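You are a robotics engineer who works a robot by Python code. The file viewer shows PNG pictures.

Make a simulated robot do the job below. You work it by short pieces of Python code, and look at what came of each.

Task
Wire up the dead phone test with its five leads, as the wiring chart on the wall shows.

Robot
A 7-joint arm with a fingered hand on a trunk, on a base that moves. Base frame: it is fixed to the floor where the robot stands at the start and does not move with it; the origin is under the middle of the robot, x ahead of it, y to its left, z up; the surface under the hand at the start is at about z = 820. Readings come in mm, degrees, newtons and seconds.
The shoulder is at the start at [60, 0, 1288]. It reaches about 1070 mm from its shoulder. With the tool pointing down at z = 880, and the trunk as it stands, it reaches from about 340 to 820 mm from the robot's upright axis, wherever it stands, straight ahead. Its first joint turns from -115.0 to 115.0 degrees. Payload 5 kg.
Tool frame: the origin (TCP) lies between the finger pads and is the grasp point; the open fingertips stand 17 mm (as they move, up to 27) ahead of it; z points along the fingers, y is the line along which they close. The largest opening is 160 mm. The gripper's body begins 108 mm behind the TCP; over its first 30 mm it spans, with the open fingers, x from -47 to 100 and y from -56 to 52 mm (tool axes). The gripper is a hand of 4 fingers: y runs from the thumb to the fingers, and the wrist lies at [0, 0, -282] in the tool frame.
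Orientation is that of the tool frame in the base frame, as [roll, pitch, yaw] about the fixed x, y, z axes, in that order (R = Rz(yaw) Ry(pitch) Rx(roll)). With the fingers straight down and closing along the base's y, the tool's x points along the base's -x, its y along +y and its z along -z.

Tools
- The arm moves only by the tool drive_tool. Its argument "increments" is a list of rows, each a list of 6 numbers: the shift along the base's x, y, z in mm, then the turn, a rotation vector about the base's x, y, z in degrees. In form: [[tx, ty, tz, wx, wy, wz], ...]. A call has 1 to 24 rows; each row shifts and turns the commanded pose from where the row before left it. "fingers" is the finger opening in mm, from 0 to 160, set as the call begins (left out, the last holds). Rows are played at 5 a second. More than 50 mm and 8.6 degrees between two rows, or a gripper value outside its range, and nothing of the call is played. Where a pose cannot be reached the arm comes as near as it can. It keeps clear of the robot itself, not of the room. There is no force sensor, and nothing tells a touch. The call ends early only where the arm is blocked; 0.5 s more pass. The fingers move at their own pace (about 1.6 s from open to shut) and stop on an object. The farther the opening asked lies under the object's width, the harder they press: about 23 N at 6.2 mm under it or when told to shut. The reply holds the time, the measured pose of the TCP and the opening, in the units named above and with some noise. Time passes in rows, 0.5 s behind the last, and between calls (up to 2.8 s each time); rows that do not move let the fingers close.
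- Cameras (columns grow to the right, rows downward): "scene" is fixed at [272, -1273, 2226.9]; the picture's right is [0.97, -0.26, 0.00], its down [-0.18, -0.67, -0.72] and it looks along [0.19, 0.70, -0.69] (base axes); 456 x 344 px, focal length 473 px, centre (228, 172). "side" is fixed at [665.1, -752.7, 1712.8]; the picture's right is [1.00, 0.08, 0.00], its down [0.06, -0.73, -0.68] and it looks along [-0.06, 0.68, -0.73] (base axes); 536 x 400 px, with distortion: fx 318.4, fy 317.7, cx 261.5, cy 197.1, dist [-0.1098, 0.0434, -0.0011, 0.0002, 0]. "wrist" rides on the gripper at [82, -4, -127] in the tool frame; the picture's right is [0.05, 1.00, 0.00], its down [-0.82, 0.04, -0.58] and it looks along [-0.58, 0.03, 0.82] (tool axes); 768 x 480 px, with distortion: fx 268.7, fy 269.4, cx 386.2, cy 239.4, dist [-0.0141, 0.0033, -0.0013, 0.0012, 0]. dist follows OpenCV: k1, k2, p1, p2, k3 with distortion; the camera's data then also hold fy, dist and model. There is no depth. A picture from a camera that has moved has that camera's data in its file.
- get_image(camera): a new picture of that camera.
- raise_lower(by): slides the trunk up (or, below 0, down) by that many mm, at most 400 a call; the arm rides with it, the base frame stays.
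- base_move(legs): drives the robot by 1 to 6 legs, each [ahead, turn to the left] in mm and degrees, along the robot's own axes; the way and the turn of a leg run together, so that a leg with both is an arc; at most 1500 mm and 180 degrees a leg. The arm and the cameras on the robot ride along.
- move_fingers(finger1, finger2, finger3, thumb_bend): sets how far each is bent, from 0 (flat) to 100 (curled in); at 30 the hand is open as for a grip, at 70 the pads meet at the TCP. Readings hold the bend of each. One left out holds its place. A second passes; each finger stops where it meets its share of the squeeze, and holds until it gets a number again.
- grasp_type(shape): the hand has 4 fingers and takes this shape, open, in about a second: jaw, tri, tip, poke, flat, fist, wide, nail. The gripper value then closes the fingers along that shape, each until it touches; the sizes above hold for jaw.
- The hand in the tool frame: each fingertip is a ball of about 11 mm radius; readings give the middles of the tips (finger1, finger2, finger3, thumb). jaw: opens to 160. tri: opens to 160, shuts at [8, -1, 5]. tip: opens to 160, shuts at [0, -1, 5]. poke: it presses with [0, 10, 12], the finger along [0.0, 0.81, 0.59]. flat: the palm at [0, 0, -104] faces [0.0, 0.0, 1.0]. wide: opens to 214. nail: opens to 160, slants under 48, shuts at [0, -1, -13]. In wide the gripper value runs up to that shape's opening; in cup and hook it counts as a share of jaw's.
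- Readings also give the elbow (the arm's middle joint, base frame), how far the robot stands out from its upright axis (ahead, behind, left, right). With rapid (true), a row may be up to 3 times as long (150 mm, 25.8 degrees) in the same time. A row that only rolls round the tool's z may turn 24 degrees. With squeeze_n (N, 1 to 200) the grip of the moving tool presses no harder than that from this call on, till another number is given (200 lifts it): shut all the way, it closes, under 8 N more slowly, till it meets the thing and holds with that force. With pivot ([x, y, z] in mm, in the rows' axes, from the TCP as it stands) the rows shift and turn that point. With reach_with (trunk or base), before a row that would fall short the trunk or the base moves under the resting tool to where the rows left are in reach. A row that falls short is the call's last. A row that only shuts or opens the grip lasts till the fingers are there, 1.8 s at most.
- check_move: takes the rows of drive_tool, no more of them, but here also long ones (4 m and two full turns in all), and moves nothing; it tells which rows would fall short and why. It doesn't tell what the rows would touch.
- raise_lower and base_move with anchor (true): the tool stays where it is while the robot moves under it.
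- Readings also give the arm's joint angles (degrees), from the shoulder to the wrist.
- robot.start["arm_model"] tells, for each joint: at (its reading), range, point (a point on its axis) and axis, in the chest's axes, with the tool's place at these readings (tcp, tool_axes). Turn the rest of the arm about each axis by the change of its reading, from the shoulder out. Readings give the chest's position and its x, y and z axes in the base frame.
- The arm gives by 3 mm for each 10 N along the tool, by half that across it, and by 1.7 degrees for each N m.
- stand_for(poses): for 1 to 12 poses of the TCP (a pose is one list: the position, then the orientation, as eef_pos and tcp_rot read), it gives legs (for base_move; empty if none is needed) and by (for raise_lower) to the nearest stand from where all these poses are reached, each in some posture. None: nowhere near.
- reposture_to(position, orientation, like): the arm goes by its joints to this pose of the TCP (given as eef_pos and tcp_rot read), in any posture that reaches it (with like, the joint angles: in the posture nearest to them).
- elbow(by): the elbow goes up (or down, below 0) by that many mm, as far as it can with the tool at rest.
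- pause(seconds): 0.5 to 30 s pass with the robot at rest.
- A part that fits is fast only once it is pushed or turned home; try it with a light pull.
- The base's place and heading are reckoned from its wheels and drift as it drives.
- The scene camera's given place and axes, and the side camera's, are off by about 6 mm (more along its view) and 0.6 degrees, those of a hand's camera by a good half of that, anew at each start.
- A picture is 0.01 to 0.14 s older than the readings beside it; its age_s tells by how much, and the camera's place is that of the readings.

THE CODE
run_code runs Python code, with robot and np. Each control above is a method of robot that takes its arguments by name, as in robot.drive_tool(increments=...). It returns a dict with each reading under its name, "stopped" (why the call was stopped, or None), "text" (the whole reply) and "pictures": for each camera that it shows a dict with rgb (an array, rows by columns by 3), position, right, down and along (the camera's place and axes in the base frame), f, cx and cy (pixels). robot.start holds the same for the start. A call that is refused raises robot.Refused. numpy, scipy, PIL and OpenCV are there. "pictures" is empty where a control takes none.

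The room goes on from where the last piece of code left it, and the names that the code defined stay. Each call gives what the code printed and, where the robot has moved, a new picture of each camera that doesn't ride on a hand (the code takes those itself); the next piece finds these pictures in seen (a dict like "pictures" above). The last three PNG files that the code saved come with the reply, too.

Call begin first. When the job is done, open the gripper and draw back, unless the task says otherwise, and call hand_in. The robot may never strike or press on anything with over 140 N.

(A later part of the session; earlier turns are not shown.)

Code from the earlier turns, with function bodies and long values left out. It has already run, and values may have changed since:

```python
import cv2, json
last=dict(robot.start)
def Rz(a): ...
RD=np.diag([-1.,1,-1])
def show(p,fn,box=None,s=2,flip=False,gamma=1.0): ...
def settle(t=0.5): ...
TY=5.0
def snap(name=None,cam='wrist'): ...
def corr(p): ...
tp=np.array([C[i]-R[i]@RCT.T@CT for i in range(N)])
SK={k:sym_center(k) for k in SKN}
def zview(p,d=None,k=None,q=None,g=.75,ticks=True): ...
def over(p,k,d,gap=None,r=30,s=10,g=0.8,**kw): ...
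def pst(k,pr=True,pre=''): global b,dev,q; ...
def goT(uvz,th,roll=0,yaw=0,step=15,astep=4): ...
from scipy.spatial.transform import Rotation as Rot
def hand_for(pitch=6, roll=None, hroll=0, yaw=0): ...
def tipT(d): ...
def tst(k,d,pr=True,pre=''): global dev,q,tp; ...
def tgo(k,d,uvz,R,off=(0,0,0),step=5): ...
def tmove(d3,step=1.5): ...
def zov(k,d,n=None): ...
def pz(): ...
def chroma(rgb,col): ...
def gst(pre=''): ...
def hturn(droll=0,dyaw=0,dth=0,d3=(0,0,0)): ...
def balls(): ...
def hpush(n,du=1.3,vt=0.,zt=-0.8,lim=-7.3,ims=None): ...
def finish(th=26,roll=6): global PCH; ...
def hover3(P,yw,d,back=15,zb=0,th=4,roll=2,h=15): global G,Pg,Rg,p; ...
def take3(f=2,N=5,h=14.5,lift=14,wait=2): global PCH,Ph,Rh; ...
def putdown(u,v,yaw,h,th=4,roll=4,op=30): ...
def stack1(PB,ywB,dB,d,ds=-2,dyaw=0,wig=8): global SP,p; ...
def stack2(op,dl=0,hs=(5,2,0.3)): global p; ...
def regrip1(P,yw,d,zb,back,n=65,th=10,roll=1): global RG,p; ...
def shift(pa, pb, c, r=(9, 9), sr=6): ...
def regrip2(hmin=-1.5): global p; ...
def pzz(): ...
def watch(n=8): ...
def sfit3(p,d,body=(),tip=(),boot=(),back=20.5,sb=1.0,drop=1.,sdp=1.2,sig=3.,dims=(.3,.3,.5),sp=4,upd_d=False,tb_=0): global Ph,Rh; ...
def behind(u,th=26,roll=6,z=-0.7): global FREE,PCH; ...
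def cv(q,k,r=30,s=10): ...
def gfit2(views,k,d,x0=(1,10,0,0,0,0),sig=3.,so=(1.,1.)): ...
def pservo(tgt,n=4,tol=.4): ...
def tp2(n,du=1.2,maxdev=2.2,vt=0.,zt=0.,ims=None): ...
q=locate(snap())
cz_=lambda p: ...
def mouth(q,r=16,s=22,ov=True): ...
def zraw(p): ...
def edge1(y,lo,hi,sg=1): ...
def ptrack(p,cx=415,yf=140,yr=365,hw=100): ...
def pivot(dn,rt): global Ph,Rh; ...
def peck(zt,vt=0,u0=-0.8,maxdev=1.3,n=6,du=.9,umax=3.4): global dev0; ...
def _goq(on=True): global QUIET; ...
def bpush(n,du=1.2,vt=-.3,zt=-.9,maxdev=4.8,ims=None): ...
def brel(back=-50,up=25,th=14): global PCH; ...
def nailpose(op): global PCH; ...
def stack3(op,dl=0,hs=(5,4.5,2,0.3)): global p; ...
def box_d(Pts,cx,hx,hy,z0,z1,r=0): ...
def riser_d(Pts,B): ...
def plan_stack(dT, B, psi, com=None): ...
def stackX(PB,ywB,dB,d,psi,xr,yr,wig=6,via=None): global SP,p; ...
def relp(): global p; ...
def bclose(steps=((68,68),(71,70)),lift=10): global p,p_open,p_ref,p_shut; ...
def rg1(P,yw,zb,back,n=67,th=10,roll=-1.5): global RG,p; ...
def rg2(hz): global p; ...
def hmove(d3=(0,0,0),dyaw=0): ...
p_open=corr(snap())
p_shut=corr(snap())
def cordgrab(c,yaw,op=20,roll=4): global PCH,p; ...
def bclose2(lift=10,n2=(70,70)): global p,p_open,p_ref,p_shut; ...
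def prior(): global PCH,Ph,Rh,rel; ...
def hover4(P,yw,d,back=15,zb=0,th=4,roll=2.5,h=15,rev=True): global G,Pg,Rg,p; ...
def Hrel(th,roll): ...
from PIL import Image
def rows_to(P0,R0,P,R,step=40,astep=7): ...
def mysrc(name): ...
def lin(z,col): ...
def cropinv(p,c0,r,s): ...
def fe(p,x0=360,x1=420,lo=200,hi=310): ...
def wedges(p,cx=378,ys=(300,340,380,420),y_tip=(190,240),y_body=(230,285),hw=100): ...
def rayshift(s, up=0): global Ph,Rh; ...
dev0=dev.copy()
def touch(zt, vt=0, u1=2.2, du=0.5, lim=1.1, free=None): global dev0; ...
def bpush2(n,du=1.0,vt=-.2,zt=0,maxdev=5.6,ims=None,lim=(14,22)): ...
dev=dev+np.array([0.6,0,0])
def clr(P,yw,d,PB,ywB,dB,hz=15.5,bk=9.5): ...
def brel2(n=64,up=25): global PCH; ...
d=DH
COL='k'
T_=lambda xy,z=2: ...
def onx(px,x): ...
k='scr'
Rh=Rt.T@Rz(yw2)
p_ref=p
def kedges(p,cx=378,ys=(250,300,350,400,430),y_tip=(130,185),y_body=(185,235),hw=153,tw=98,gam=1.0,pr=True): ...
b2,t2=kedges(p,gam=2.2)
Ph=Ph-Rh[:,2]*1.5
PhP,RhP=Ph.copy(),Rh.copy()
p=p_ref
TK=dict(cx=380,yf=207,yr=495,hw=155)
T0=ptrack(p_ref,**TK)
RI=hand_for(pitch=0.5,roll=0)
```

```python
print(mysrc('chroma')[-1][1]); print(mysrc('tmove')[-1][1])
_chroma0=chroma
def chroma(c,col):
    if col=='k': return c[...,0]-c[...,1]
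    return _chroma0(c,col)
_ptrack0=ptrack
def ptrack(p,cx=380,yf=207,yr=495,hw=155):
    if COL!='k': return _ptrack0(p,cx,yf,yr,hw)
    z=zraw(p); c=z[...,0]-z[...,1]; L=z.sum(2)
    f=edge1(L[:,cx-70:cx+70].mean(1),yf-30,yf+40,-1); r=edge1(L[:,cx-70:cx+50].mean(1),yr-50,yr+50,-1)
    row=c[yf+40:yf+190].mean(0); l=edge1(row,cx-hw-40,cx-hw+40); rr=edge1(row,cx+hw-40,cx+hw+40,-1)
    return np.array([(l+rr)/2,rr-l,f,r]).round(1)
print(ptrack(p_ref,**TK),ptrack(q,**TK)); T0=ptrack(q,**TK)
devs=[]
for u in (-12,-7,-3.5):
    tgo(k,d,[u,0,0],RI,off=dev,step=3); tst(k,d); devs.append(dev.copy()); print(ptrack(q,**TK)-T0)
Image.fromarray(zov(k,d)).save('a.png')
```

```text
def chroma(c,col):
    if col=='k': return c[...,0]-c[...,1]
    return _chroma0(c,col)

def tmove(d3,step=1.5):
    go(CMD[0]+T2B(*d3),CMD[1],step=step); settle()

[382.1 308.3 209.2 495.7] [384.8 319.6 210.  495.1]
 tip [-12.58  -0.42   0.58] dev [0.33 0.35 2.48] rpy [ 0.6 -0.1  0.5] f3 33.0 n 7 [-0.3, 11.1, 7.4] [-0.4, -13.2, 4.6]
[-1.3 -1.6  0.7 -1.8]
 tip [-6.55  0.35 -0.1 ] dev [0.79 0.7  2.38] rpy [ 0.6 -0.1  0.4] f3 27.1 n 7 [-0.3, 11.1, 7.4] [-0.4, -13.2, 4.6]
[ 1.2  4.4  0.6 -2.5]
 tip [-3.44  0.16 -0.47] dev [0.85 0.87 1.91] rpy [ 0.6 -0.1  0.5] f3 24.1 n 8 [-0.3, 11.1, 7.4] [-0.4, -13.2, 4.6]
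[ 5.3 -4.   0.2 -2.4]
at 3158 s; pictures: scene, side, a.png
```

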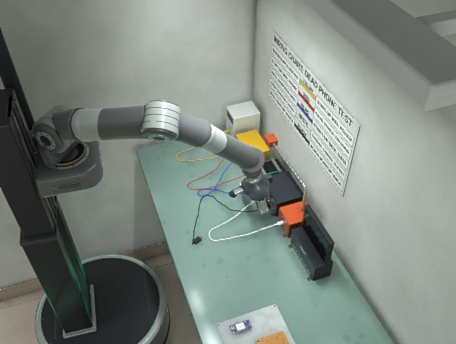

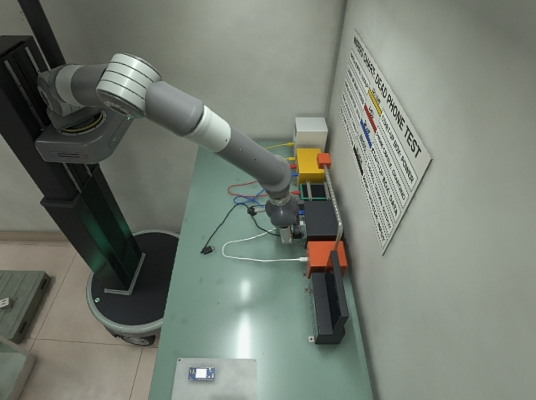

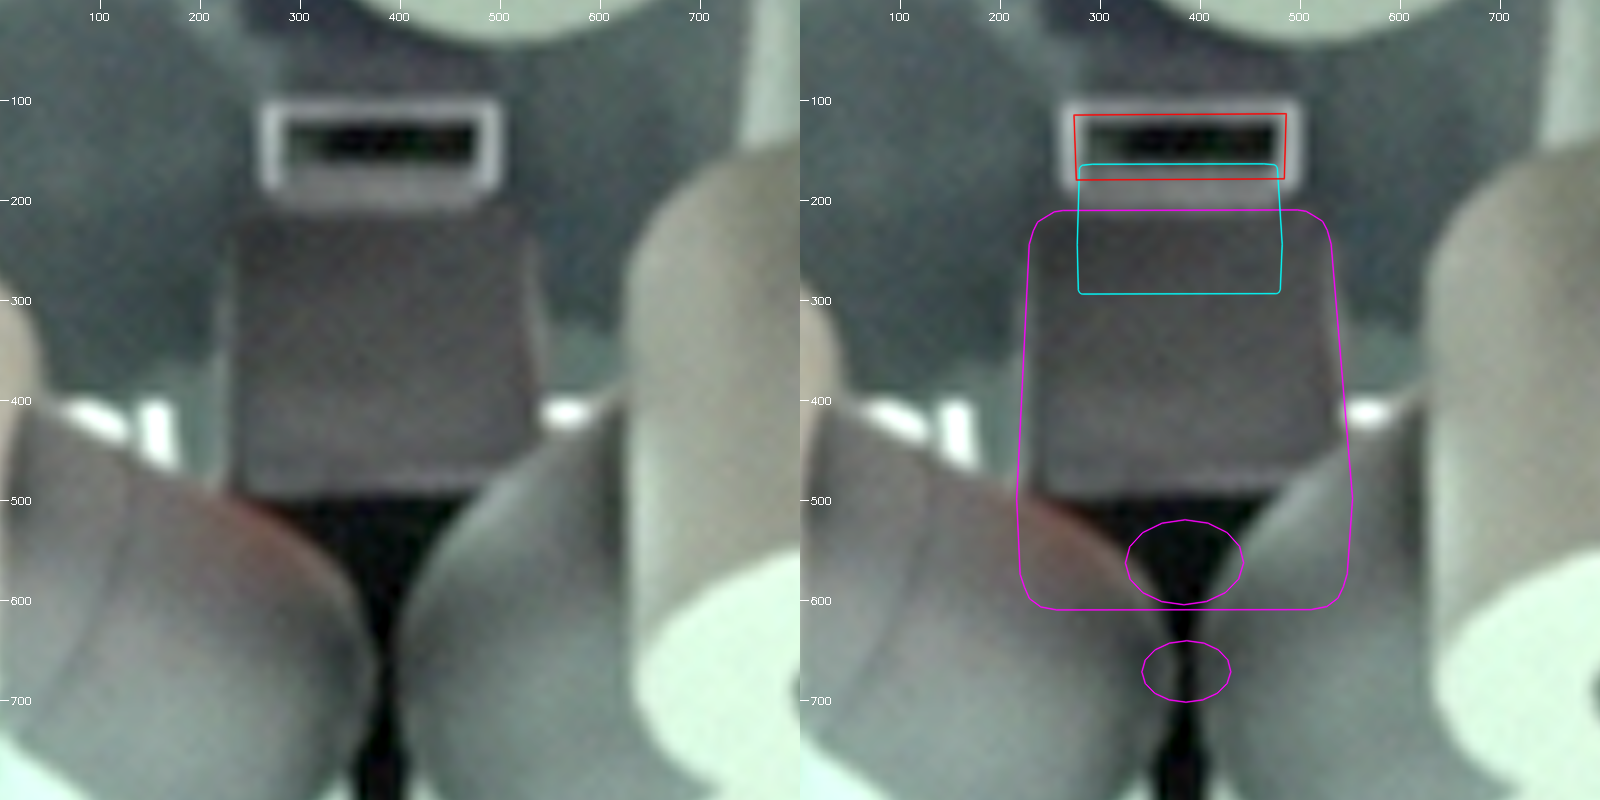

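```python
touch(0,vt=0,free=np.mean(devs,0),u1=3.0,lim=1.2,du=.6)
Image.fromarray(zov(k,d)).save('a.png')
```

```text
exp [-3.58 -0.01 -0.21] tip [-3.44  0.16 -0.46] lag -0.1 trk [ 0.6  2.4 -0.3 -2.8] gap 3.47
exp [-2.87 -0.05  0.01] tip [-2.44 -0.25  0.31] lag -0.4 trk [ 1.  -6.6  0.3 -2.3] gap 4.4
exp [-2.23  0.1   0.02] tip [-2.02  0.68  0.1 ] lag -0.2 trk [ -2.3 -14.    0.3  -3.1] gap 12.01
exp [-1.69  0.12  0.03] tip [-2.03  0.68  0.15] lag 0.3 trk [ 0.4 -1.8 -0.2 -2.4] gap 4.51
exp [-1.09  0.04  0.01] tip [-1.02  0.3  -0.06] lag -0.1 trk [ 3.2 -5.1 -1.3 -2.5] gap 5.11
exp [-0.49  0.01  0.  ] tip [-1.04  0.27 -0.02] lag 0.6 trk [ 3.7  5.8 -0.9 -2.5] gap 9.87
exp [0.11 0.   0.  ] tip [-0.5  -1.02  0.78] lag 0.6 trk [-7.9 -3.4  3.4 -1.7] gap 12.39
exp [0.71 0.   0.  ] tip [ 0.17 -1.31  0.64] lag 0.5 trk [-10.6  16.9   3.9  -0.1] gap 4.08
exp [1.31 0.   0.  ] tip [ 0.93 -0.77  0.59] lag 0.4 trk [-10.3  14.5   4.6   1.8] gap 11.39
exp [1.91 0.   0.  ] tip [ 0.94 -0.77  0.64] lag 1.0 trk [-14.8  13.6   4.3   1.8] gap 3.59
exp [2.51 0.   0.  ] tip [ 1.56 -0.71  0.58] lag 1.0 trk [-7.1  7.1  5.5  1.9] gap 6.48
exp [3.11 0.   0.  ] tip [ 1.9  -0.28  0.49] lag 1.2 trk [-4.2 10.4  5.3  2.5] gap 13.11
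 3167.3 [0.0, 70.0, 100.0, 70.0] [-0.3 11.1  7.4] [ -0.4 -13.2   4.6] gap 0.5
at 3167 s; pictures: scene, side, a.png
```

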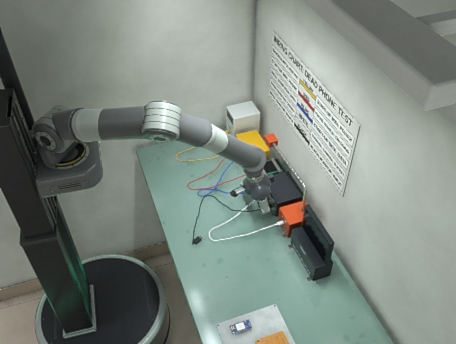

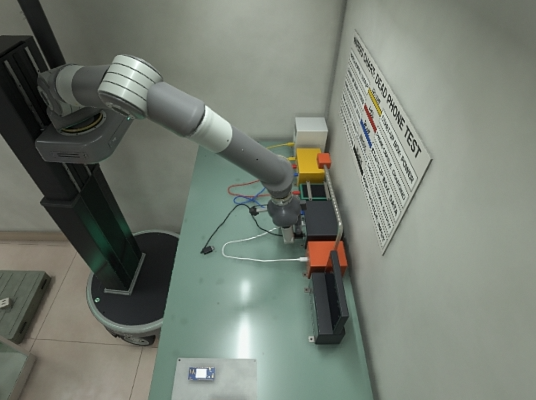

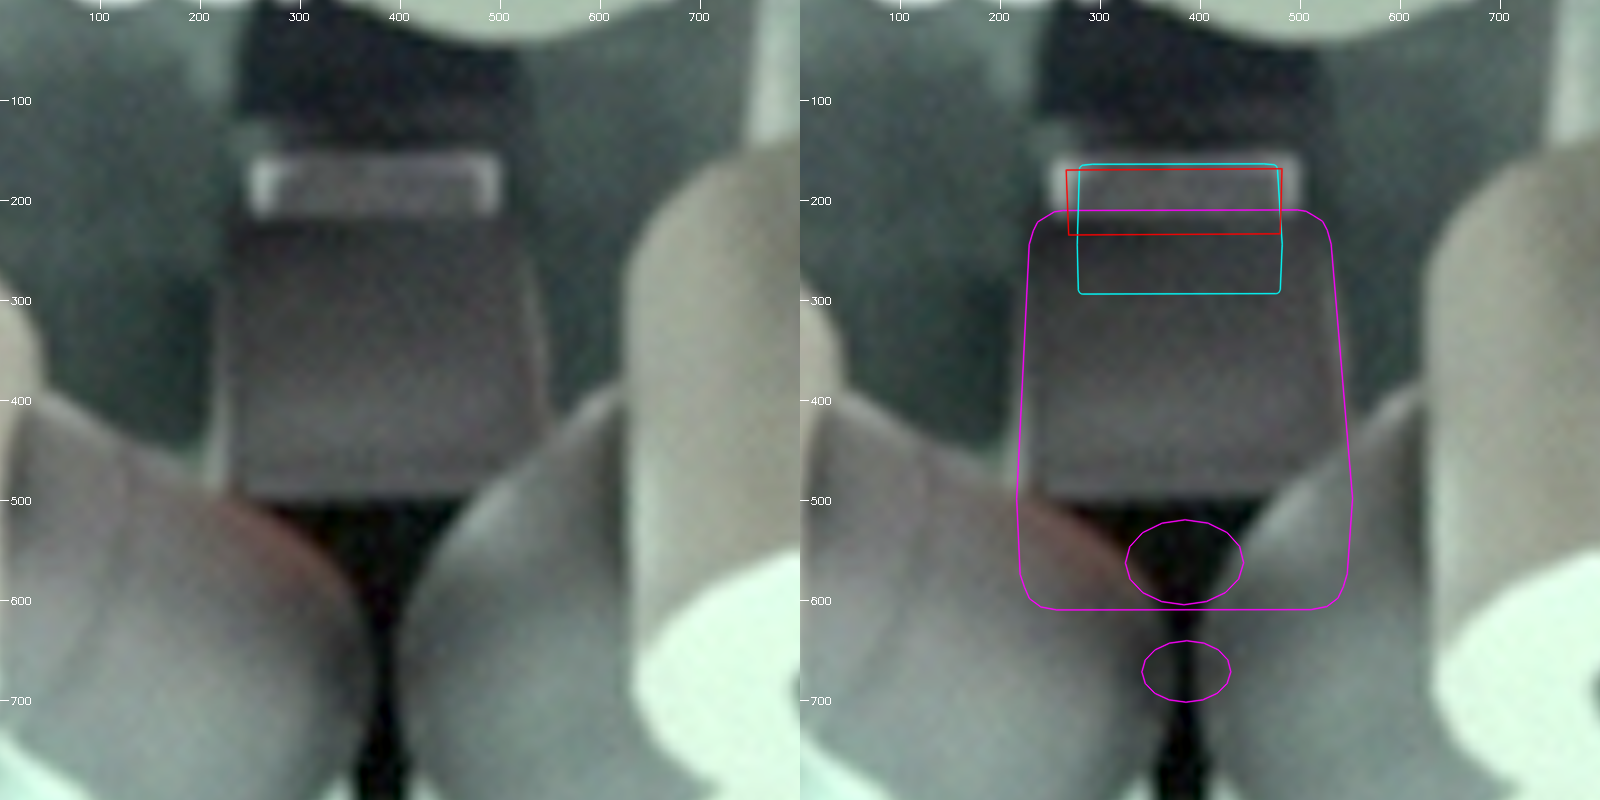

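```python
ims=[]; bpush2(5,du=1.0,vt=-.2,zt=.2,maxdev=4.0,ims=ims,lim=(22,22))
Image.fromarray(np.hstack(ims)).save('a.png'); Image.fromarray(zov(k,d)).save('b.png')
```

```text
tip [ 2.39 -0.25  0.28] dev [-1.7 -0.3  0.4] trk [ -0.5   9.9 -31.9   3.1] gap 6.13 [-0.3 11.1  7.4] [ -0.4 -13.2   4.6]
at 3168 s; pictures: scene, side, a.png, b.png
```

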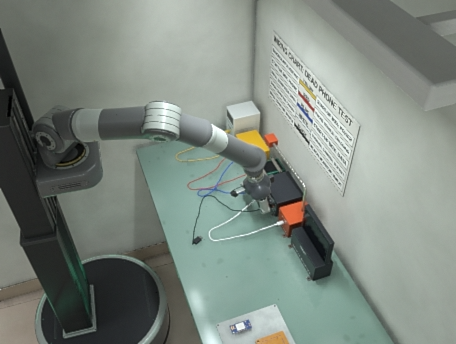

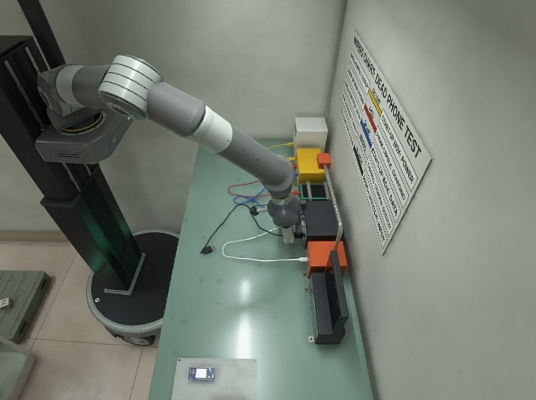

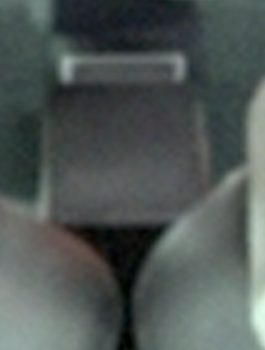

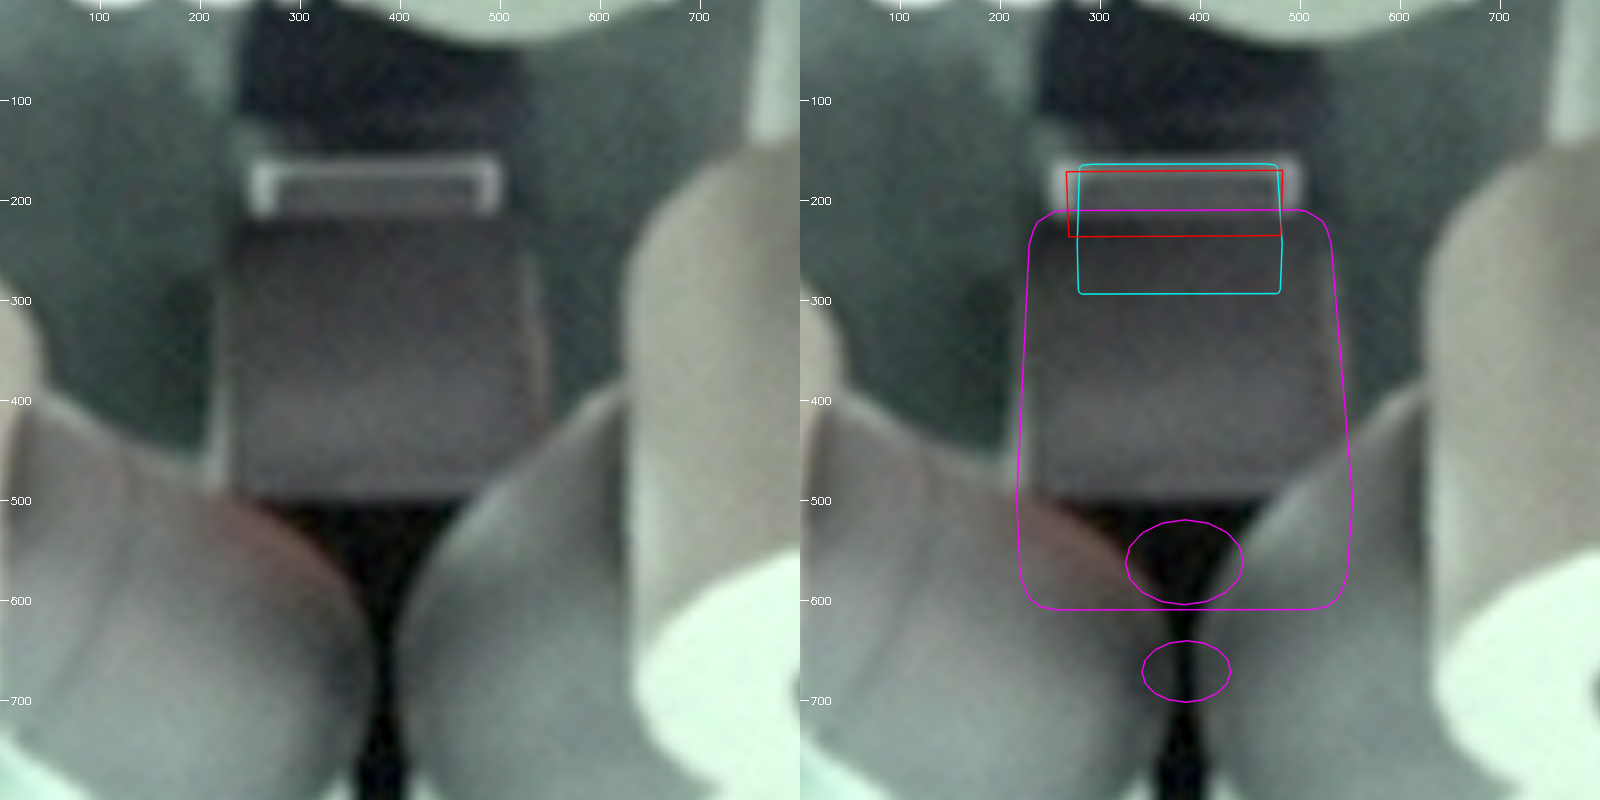

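```python
def bpush3(n,du=1.0,vt=-.2,zt=0,maxdev=5.6,ims=None,lim=(22,16)):
    f0=np.array(last['fingertips'])
    for i in range(n):
        tmove([du,np.clip(.5*(vt-tp[1]),-.4,.4),np.clip(.5*(zt-tp[2]),-.4,.4)]); tst(k,d,pr=False); f=np.array(last['fingertips'])
        tk=ptrack(q,**TK)-T0
        print('tip',tp.round(2),'dev',(dev-dev0).round(1),'trk',tk,'n',q['nloc'],f[1],f[3])
        if ims is not None: ims.append(cv2.resize(zview(q,ticks=False)[50:750,130:660],None,fx=.5,fy=.5,interpolation=cv2.INTER_AREA))
        if (dev-dev0)[0]<-maxdev or abs(tk[0])>lim[0] or abs(tk[3])>lim[1] or abs(f[3,1]-f0[3,1])>2.4: break
ims=[]; bpush3(6,du=1.0,vt=-.2,zt=.2,maxdev=4.2,ims=ims)
Image.fromarray(np.hstack(ims)).save('a.png'); Image.fromarray(zov(k,d)).save('b.png')
```

```text
tip [ 2.42 -0.19  0.28] dev [-2.7 -0.3  0.5] trk [  6.6   5.4 -31.8   2. ] n 8 [-0.3 11.1  7.4] [ -0.4 -13.2   4.6]
tip [ 3.34 -0.29 -0.45] dev [-2.8 -0.4 -0.2] trk [ 1.1  6.4 -1.8 -0.9] n 8 [-0.3 11.1  7.4] [ -0.4 -13.2   4.6]
tip [ 3.76 -0.38 -1.16] dev [-3.4 -0.5 -1.3] trk [-6.9 18.2 -4.8 -0.4] n 9 [-0.3 11.1  7.4] [ -0.4 -13.2   4.6]
tip [ 3.98 -0.42 -0.69] dev [-4.1 -0.6 -1.2] trk [ -8.6  -0.7 -31.7  -2.6] n 9 [-0.3 11.1  7.4] [ -0.4 -13.2   4.6]
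tip [ 4.83 -0.34 -0.36] dev [-4.3 -0.7 -1.3] trk [ 1.8 -3.   1.8 -4.9] n 8 [-0.3 11.1  7.4] [ -0.4 -13.2   4.6]
at 3173 s; pictures: scene, side, a.png, b.png
```

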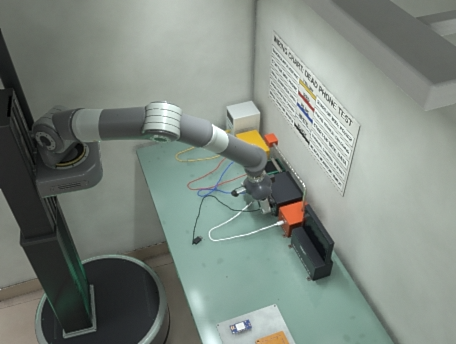

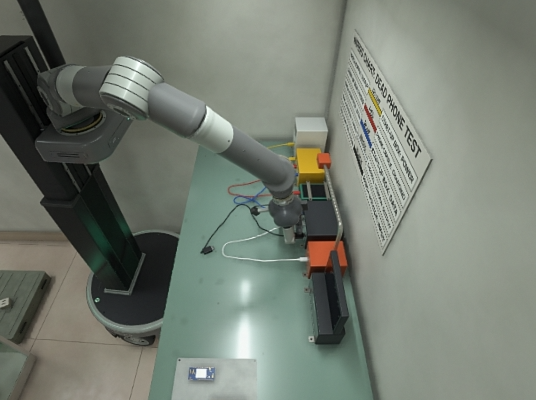

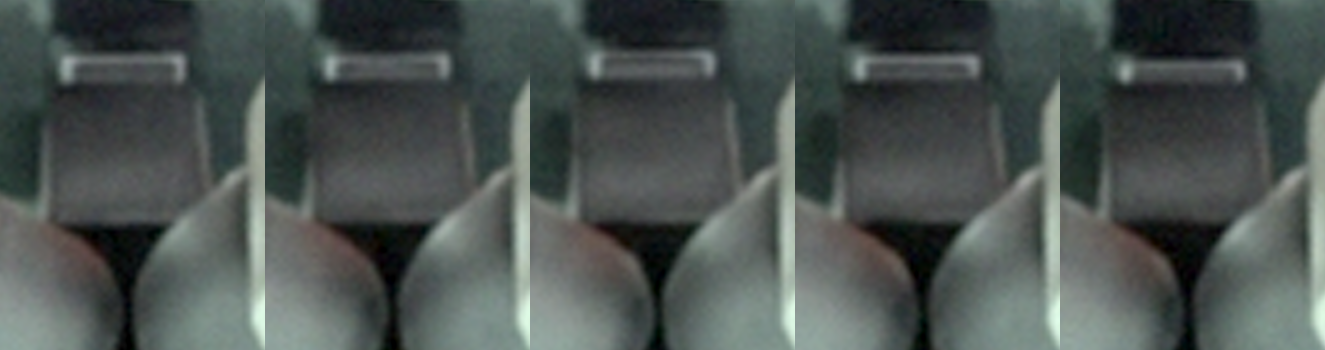

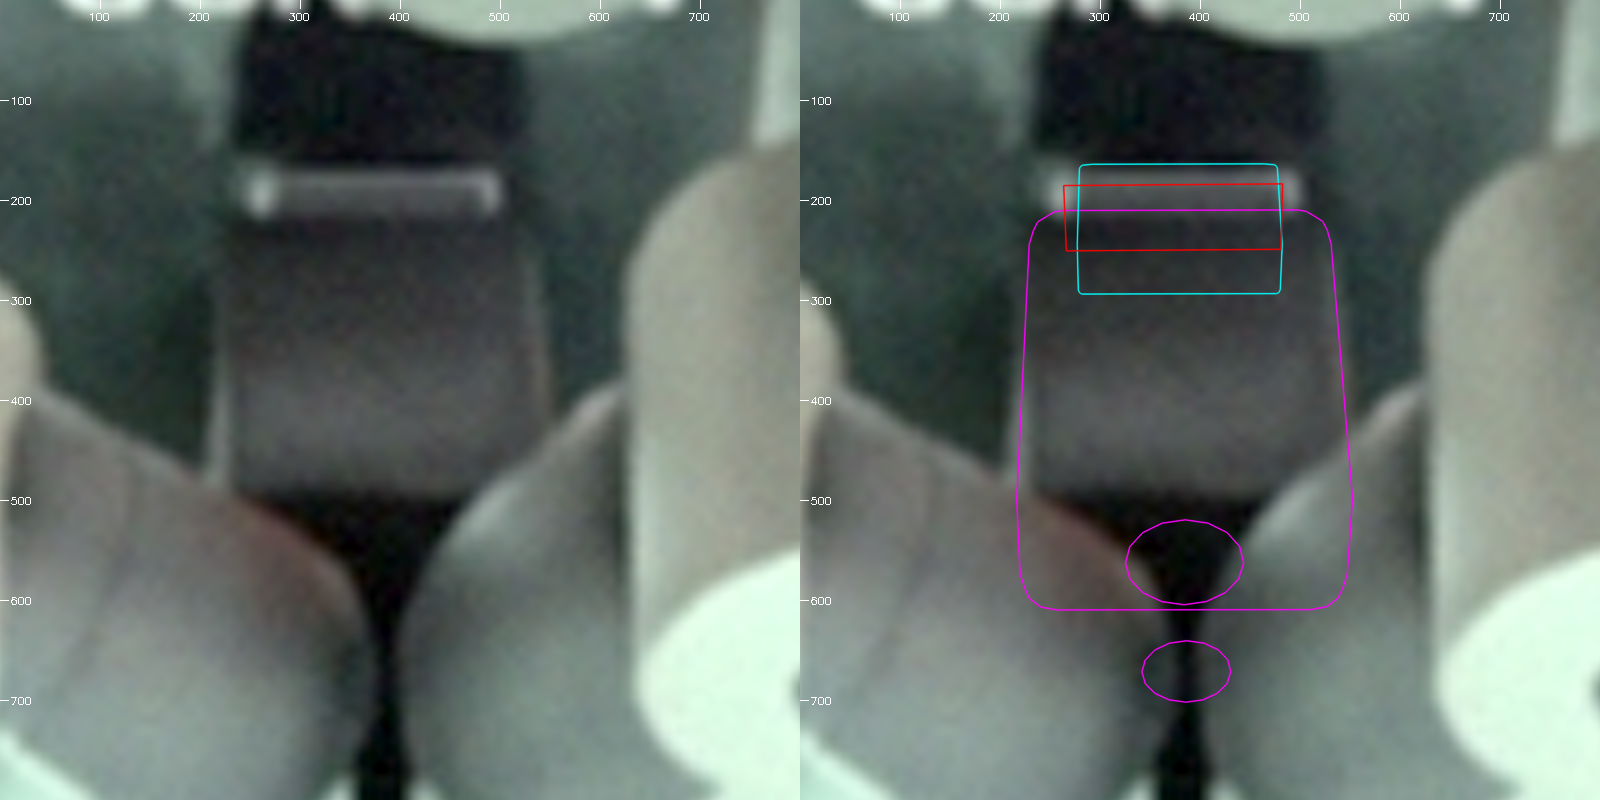

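```python
ims=[]; bpush3(6,du=1.0,vt=-.3,zt=0,maxdev=5.8,ims=ims)
Image.fromarray(np.hstack(ims)).save('a.png'); Image.fromarray(zov(k,d)).save('b.png')
```

```text
tip [ 6.15 -0.24  0.48] dev [-4.  -0.6 -0.6] trk [-5.9  8.8 12.8 -7.1] n 7 [-0.2 11.2  6.9] [ -0.4 -12.6   3.5]
tip [ 6.1  -0.23  0.41] dev [-5.  -0.5 -0.4] trk [-9.9 -1.9 11.5 -6.1] n 6 [-0.3 11.4  6.7] [  0.3 -12.5   3.9]
tip [ 8.46 -0.26 -0.29] dev [-3.7 -0.5 -0.9] trk [-2.6  0.2 10.7 -7.6] n 7 [-0.3 11.4  6.7] [  0.3 -12.5   3.9]
tip [ 9.33 -0.18  0.45] dev [-3.8 -0.4 -0.3] trk [ 11.8  24.1 -38.2  -6.8] n 7 [-0.3 11.4  6.7] [  0.3 -12.5   3.9]
tip [10.06 -0.26  0.21] dev [-4.1 -0.4 -0.4] trk [ -7.3  -6.4 -26.3  -5.1] n 6 [-0.3 11.4  6.7] [  0.3 -12.5   3.9]
tip [10.3   0.05  0.19] dev [-4.8 -0.1 -0.3] trk [  0.8   0.8 -21.5  -4.4] n 6 [-0.3 11.4  6.7] [  0.3 -12.5   3.9]
at 3179 s; pictures: scene, side, a.png, b.png
```

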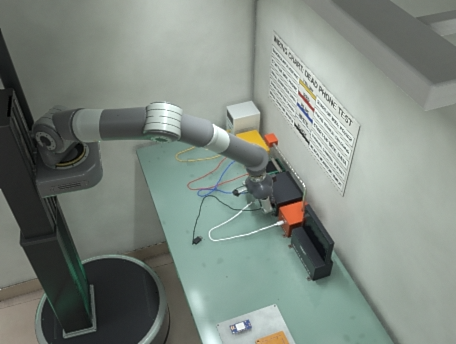

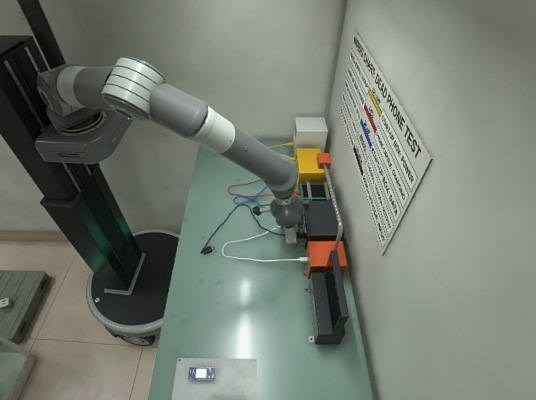

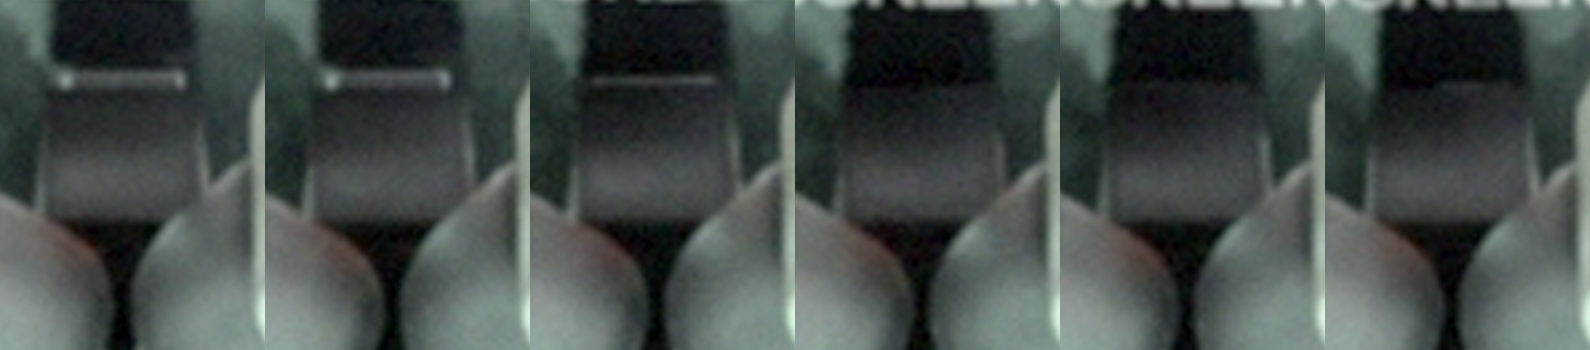

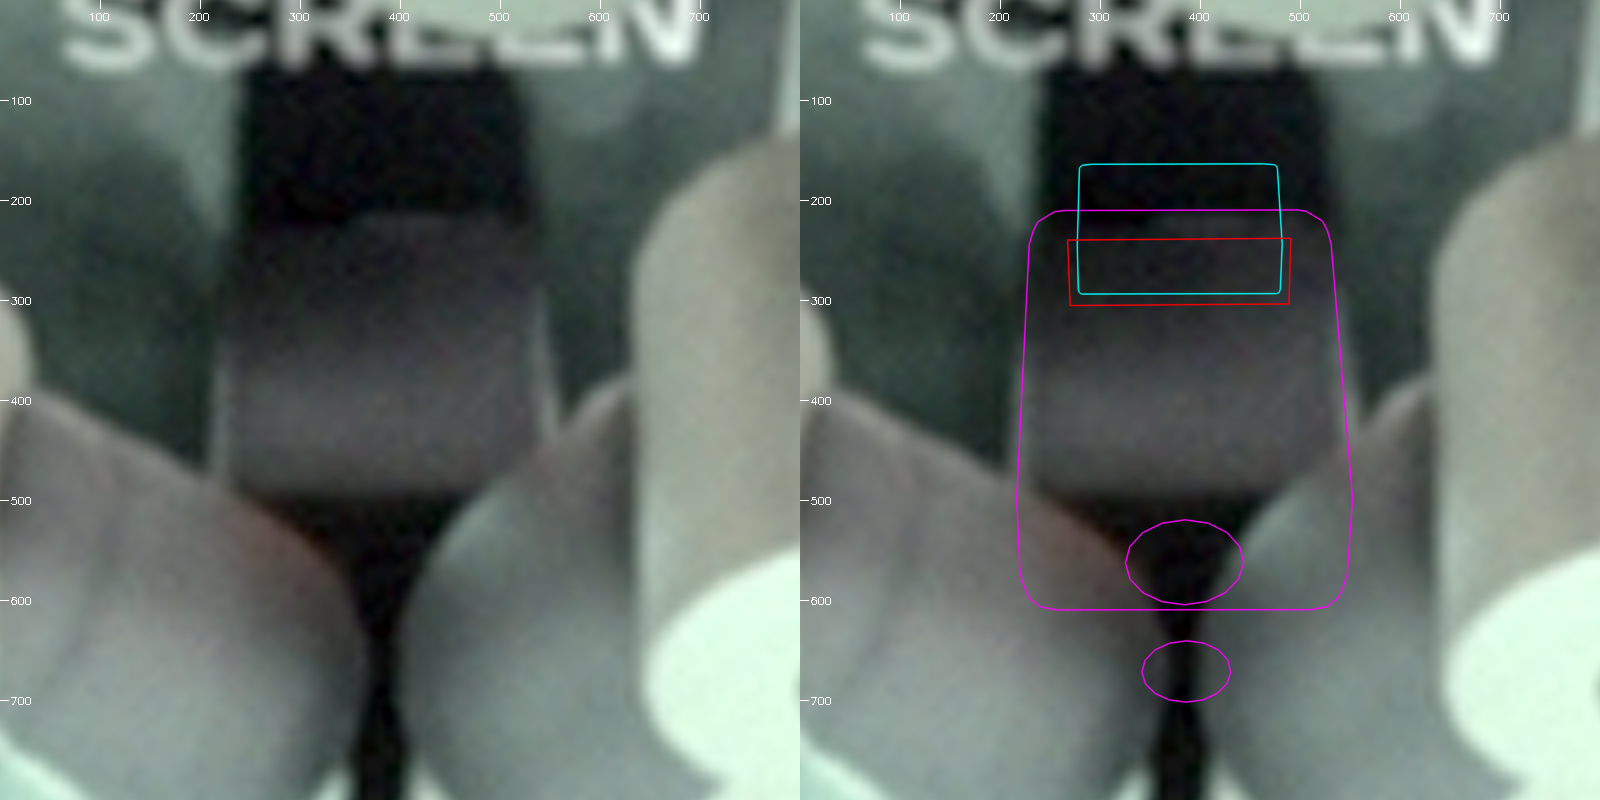

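```python
ims=[]; bpush3(3,du=.8,vt=-.1,zt=0.1,maxdev=6.2,ims=ims)
Image.fromarray(np.hstack(ims)).save('a.png'); Image.fromarray(zov(k,d)).save('b.png')
```

```text
tip [10.51  0.12 -0.3 ] dev [-5.4  0.  -0.7] trk [  0.7 -13.4 -35.   -4.8] n 6 [-0.3 11.4  6.7] [  0.3 -12.5   3.9]
tip [10.54  0.15 -0.17] dev [-6.2  0.2 -0.8] trk [ -3.4  -5.4 -26.6  -4. ] n 6 [-0.3 11.4  6.7] [  0.3 -12.5   3.9]
tip [10.67  0.09 -0.24] dev [-6.8  0.2 -1. ] trk [-5.  -7.9 26.4 -3.4] n 6 [-0.3 11.4  6.7] [  0.3 -12.5   3.9]
at 3181 s; pictures: scene, side, a.png, b.png
```

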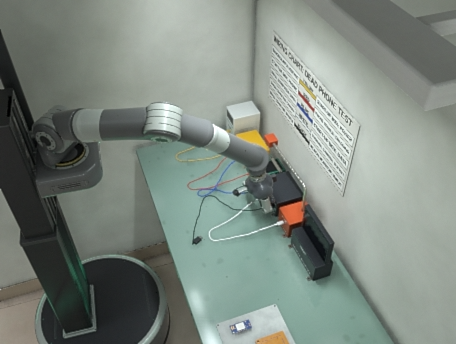

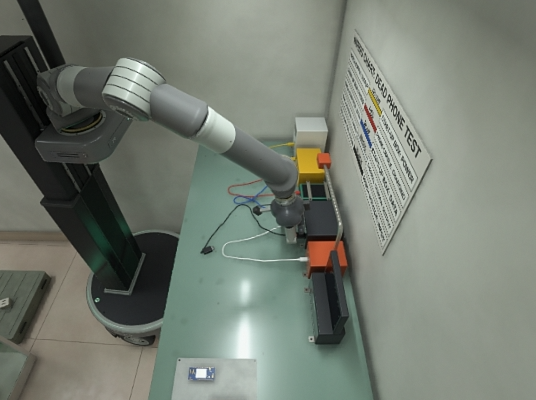

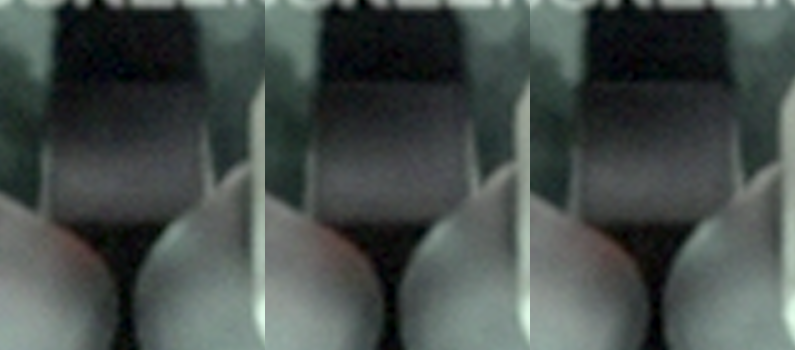

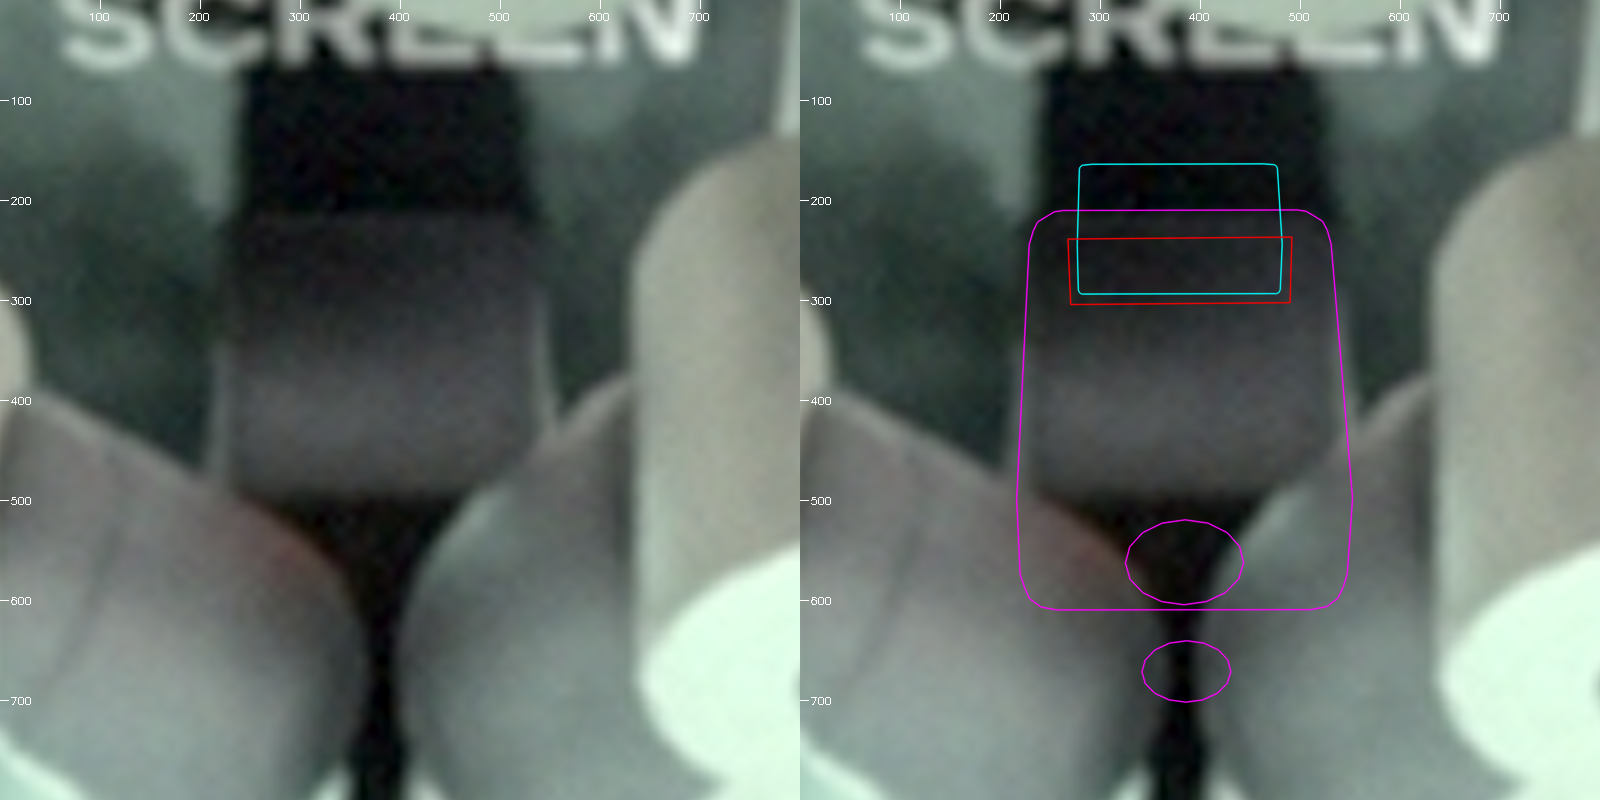

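```python
brel2(n=63)
goT((715,SK[k][1],938),0,0,0); settle(); pst(k)
Image.fromarray(np.hstack([over(q,k,d,0,r=40,s=8,g=.55),over(q,k,d,None,r=40,s=8,g=.55)])).save('b.png'); show(q,'w.png',None,2,True)
```

```text
3184.2 [0.0, 63.0, 100.0, 63.0] [ 0.  25.5  6.6] [ -0.5 -27.    3.8] gap 28.6
gap 2.9
 pinch [-29.79   0.26  73.84] dev-free [-3.64 -0.07  1.43] n 7 [0.0, 25.5, 6.6] [-0.5, -27.0, 3.8]
at 3189 s; pictures: scene, side, a.png, b.png, w.png
```

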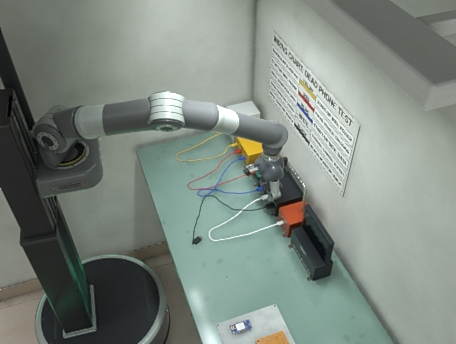

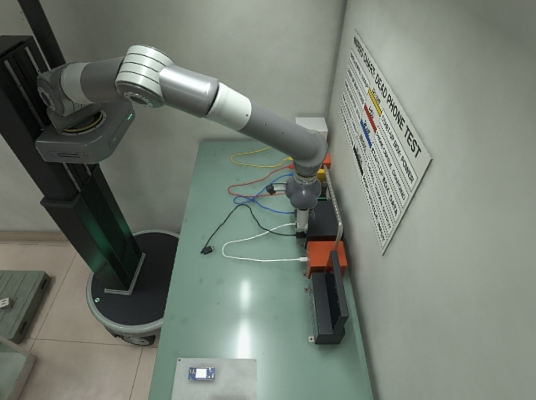

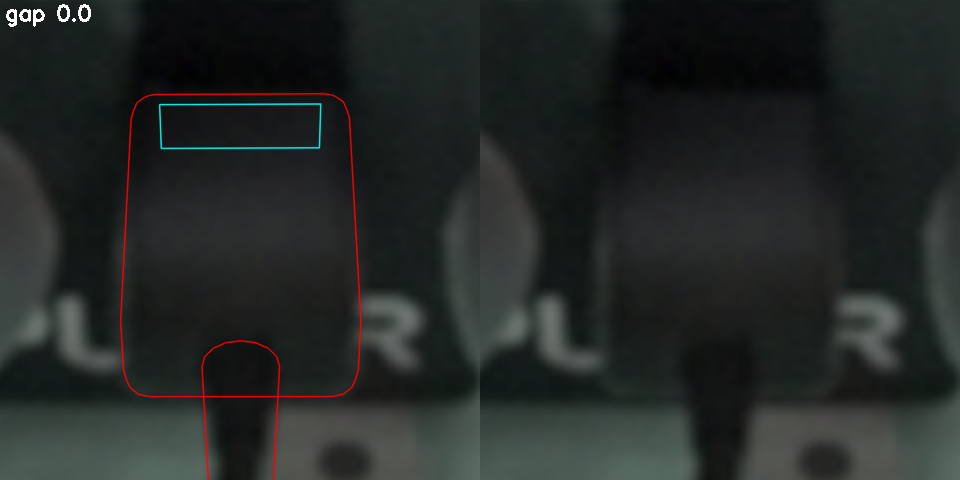

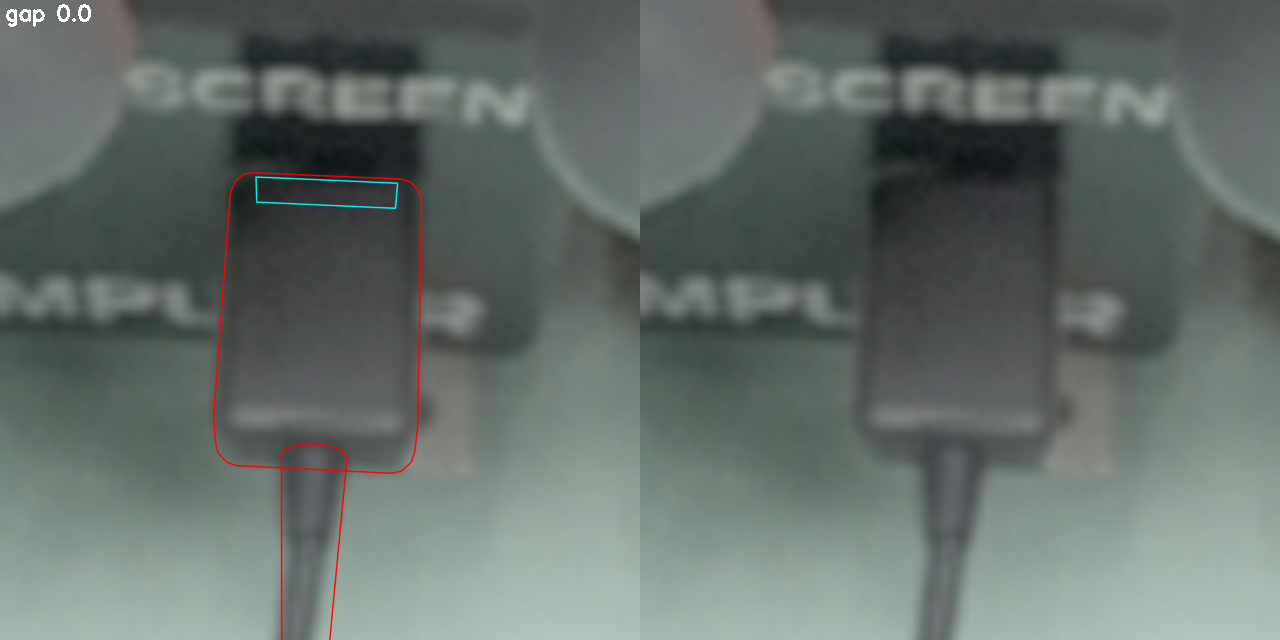

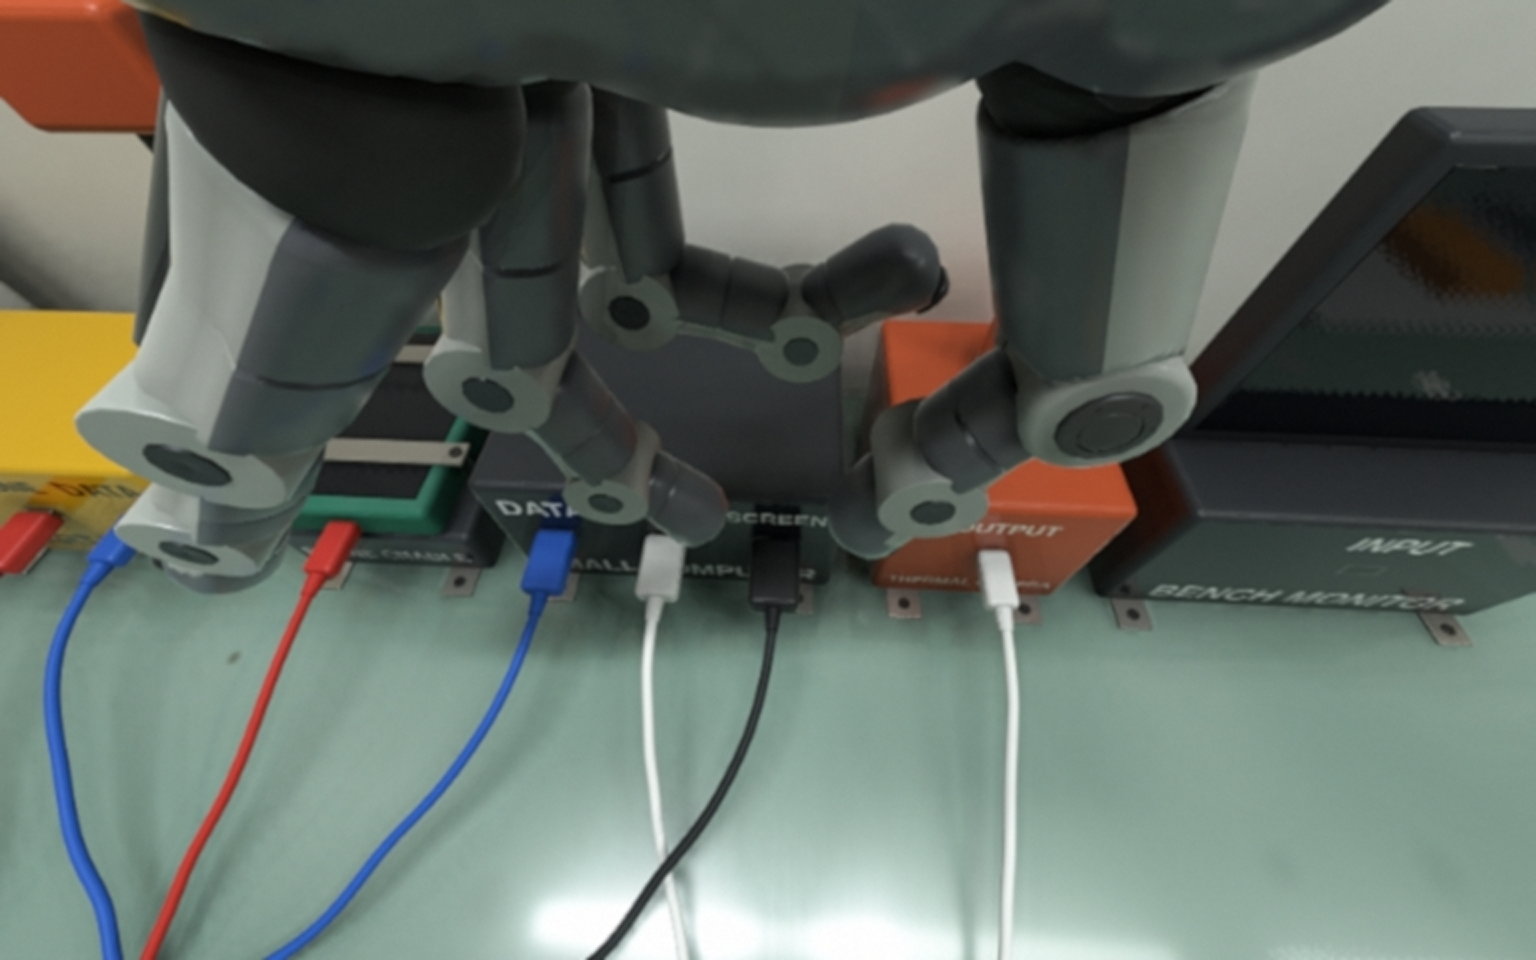

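```python
for n in ['nailpose','find2','hover4','take3','putdown','show','go']:
    print(mysrc(n)[-1][1]); print()
goT((620,-190,960),0,0,0)
goT((450,-190,940),0,0,-20); settle(); p=corr(snap()); show(p,'w.png',None,2,True)
```

```text
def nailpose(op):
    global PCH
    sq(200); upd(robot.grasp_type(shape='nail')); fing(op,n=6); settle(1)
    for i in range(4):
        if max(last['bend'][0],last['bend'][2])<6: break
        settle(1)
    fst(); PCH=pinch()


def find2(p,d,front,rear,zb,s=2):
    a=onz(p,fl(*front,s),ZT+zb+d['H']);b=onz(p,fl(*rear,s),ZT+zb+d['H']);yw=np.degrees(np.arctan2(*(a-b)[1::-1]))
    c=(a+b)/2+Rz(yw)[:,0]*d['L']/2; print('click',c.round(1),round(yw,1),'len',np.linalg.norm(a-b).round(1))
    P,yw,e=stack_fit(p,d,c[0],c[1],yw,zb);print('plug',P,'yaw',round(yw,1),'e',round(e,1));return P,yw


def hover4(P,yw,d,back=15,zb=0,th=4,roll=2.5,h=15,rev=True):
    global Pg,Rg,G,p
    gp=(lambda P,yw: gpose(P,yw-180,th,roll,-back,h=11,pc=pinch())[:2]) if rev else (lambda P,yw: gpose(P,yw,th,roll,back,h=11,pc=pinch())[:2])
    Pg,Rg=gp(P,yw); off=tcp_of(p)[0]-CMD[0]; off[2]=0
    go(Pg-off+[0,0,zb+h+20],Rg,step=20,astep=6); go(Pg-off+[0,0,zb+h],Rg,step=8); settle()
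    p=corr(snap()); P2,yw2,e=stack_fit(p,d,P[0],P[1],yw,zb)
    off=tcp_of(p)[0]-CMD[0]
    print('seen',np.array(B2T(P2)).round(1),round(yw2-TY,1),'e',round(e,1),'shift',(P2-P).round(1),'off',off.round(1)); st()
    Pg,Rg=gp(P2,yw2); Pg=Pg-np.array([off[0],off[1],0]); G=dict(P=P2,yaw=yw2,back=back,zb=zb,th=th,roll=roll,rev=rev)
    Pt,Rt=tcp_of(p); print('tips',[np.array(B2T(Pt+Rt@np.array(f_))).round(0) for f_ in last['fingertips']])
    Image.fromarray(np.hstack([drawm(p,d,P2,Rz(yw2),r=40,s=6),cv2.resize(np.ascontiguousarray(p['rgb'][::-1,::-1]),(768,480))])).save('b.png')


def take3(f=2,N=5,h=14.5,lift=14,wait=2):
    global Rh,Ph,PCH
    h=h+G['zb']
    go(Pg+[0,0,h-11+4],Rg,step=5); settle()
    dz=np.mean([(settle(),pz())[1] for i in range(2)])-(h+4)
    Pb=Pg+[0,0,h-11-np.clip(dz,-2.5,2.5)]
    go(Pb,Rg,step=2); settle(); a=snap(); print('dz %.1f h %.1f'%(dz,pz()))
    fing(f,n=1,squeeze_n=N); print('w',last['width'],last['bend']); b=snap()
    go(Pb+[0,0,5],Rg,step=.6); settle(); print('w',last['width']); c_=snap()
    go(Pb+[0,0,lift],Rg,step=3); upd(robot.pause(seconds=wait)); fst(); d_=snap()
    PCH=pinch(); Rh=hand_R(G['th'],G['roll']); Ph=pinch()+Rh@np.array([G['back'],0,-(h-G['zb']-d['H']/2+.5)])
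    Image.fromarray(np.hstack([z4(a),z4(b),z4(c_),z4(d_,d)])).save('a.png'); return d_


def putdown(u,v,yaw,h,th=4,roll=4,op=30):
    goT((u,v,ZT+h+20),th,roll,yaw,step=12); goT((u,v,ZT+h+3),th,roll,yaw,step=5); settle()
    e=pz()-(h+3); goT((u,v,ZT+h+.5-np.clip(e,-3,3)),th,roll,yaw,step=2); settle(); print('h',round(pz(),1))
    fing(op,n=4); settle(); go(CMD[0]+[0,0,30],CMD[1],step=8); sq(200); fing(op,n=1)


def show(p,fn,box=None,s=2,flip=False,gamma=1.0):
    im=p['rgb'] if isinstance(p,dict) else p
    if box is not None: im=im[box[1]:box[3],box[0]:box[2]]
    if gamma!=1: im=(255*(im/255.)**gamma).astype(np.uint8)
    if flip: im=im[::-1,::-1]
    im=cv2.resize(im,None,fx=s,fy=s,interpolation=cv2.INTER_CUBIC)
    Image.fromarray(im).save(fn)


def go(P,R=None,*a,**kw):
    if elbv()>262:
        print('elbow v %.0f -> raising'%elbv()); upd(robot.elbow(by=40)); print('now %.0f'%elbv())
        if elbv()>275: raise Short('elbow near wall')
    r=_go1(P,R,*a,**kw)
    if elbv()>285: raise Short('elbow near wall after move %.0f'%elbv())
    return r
at 3194 s; pictures: scene, side, w.png
```

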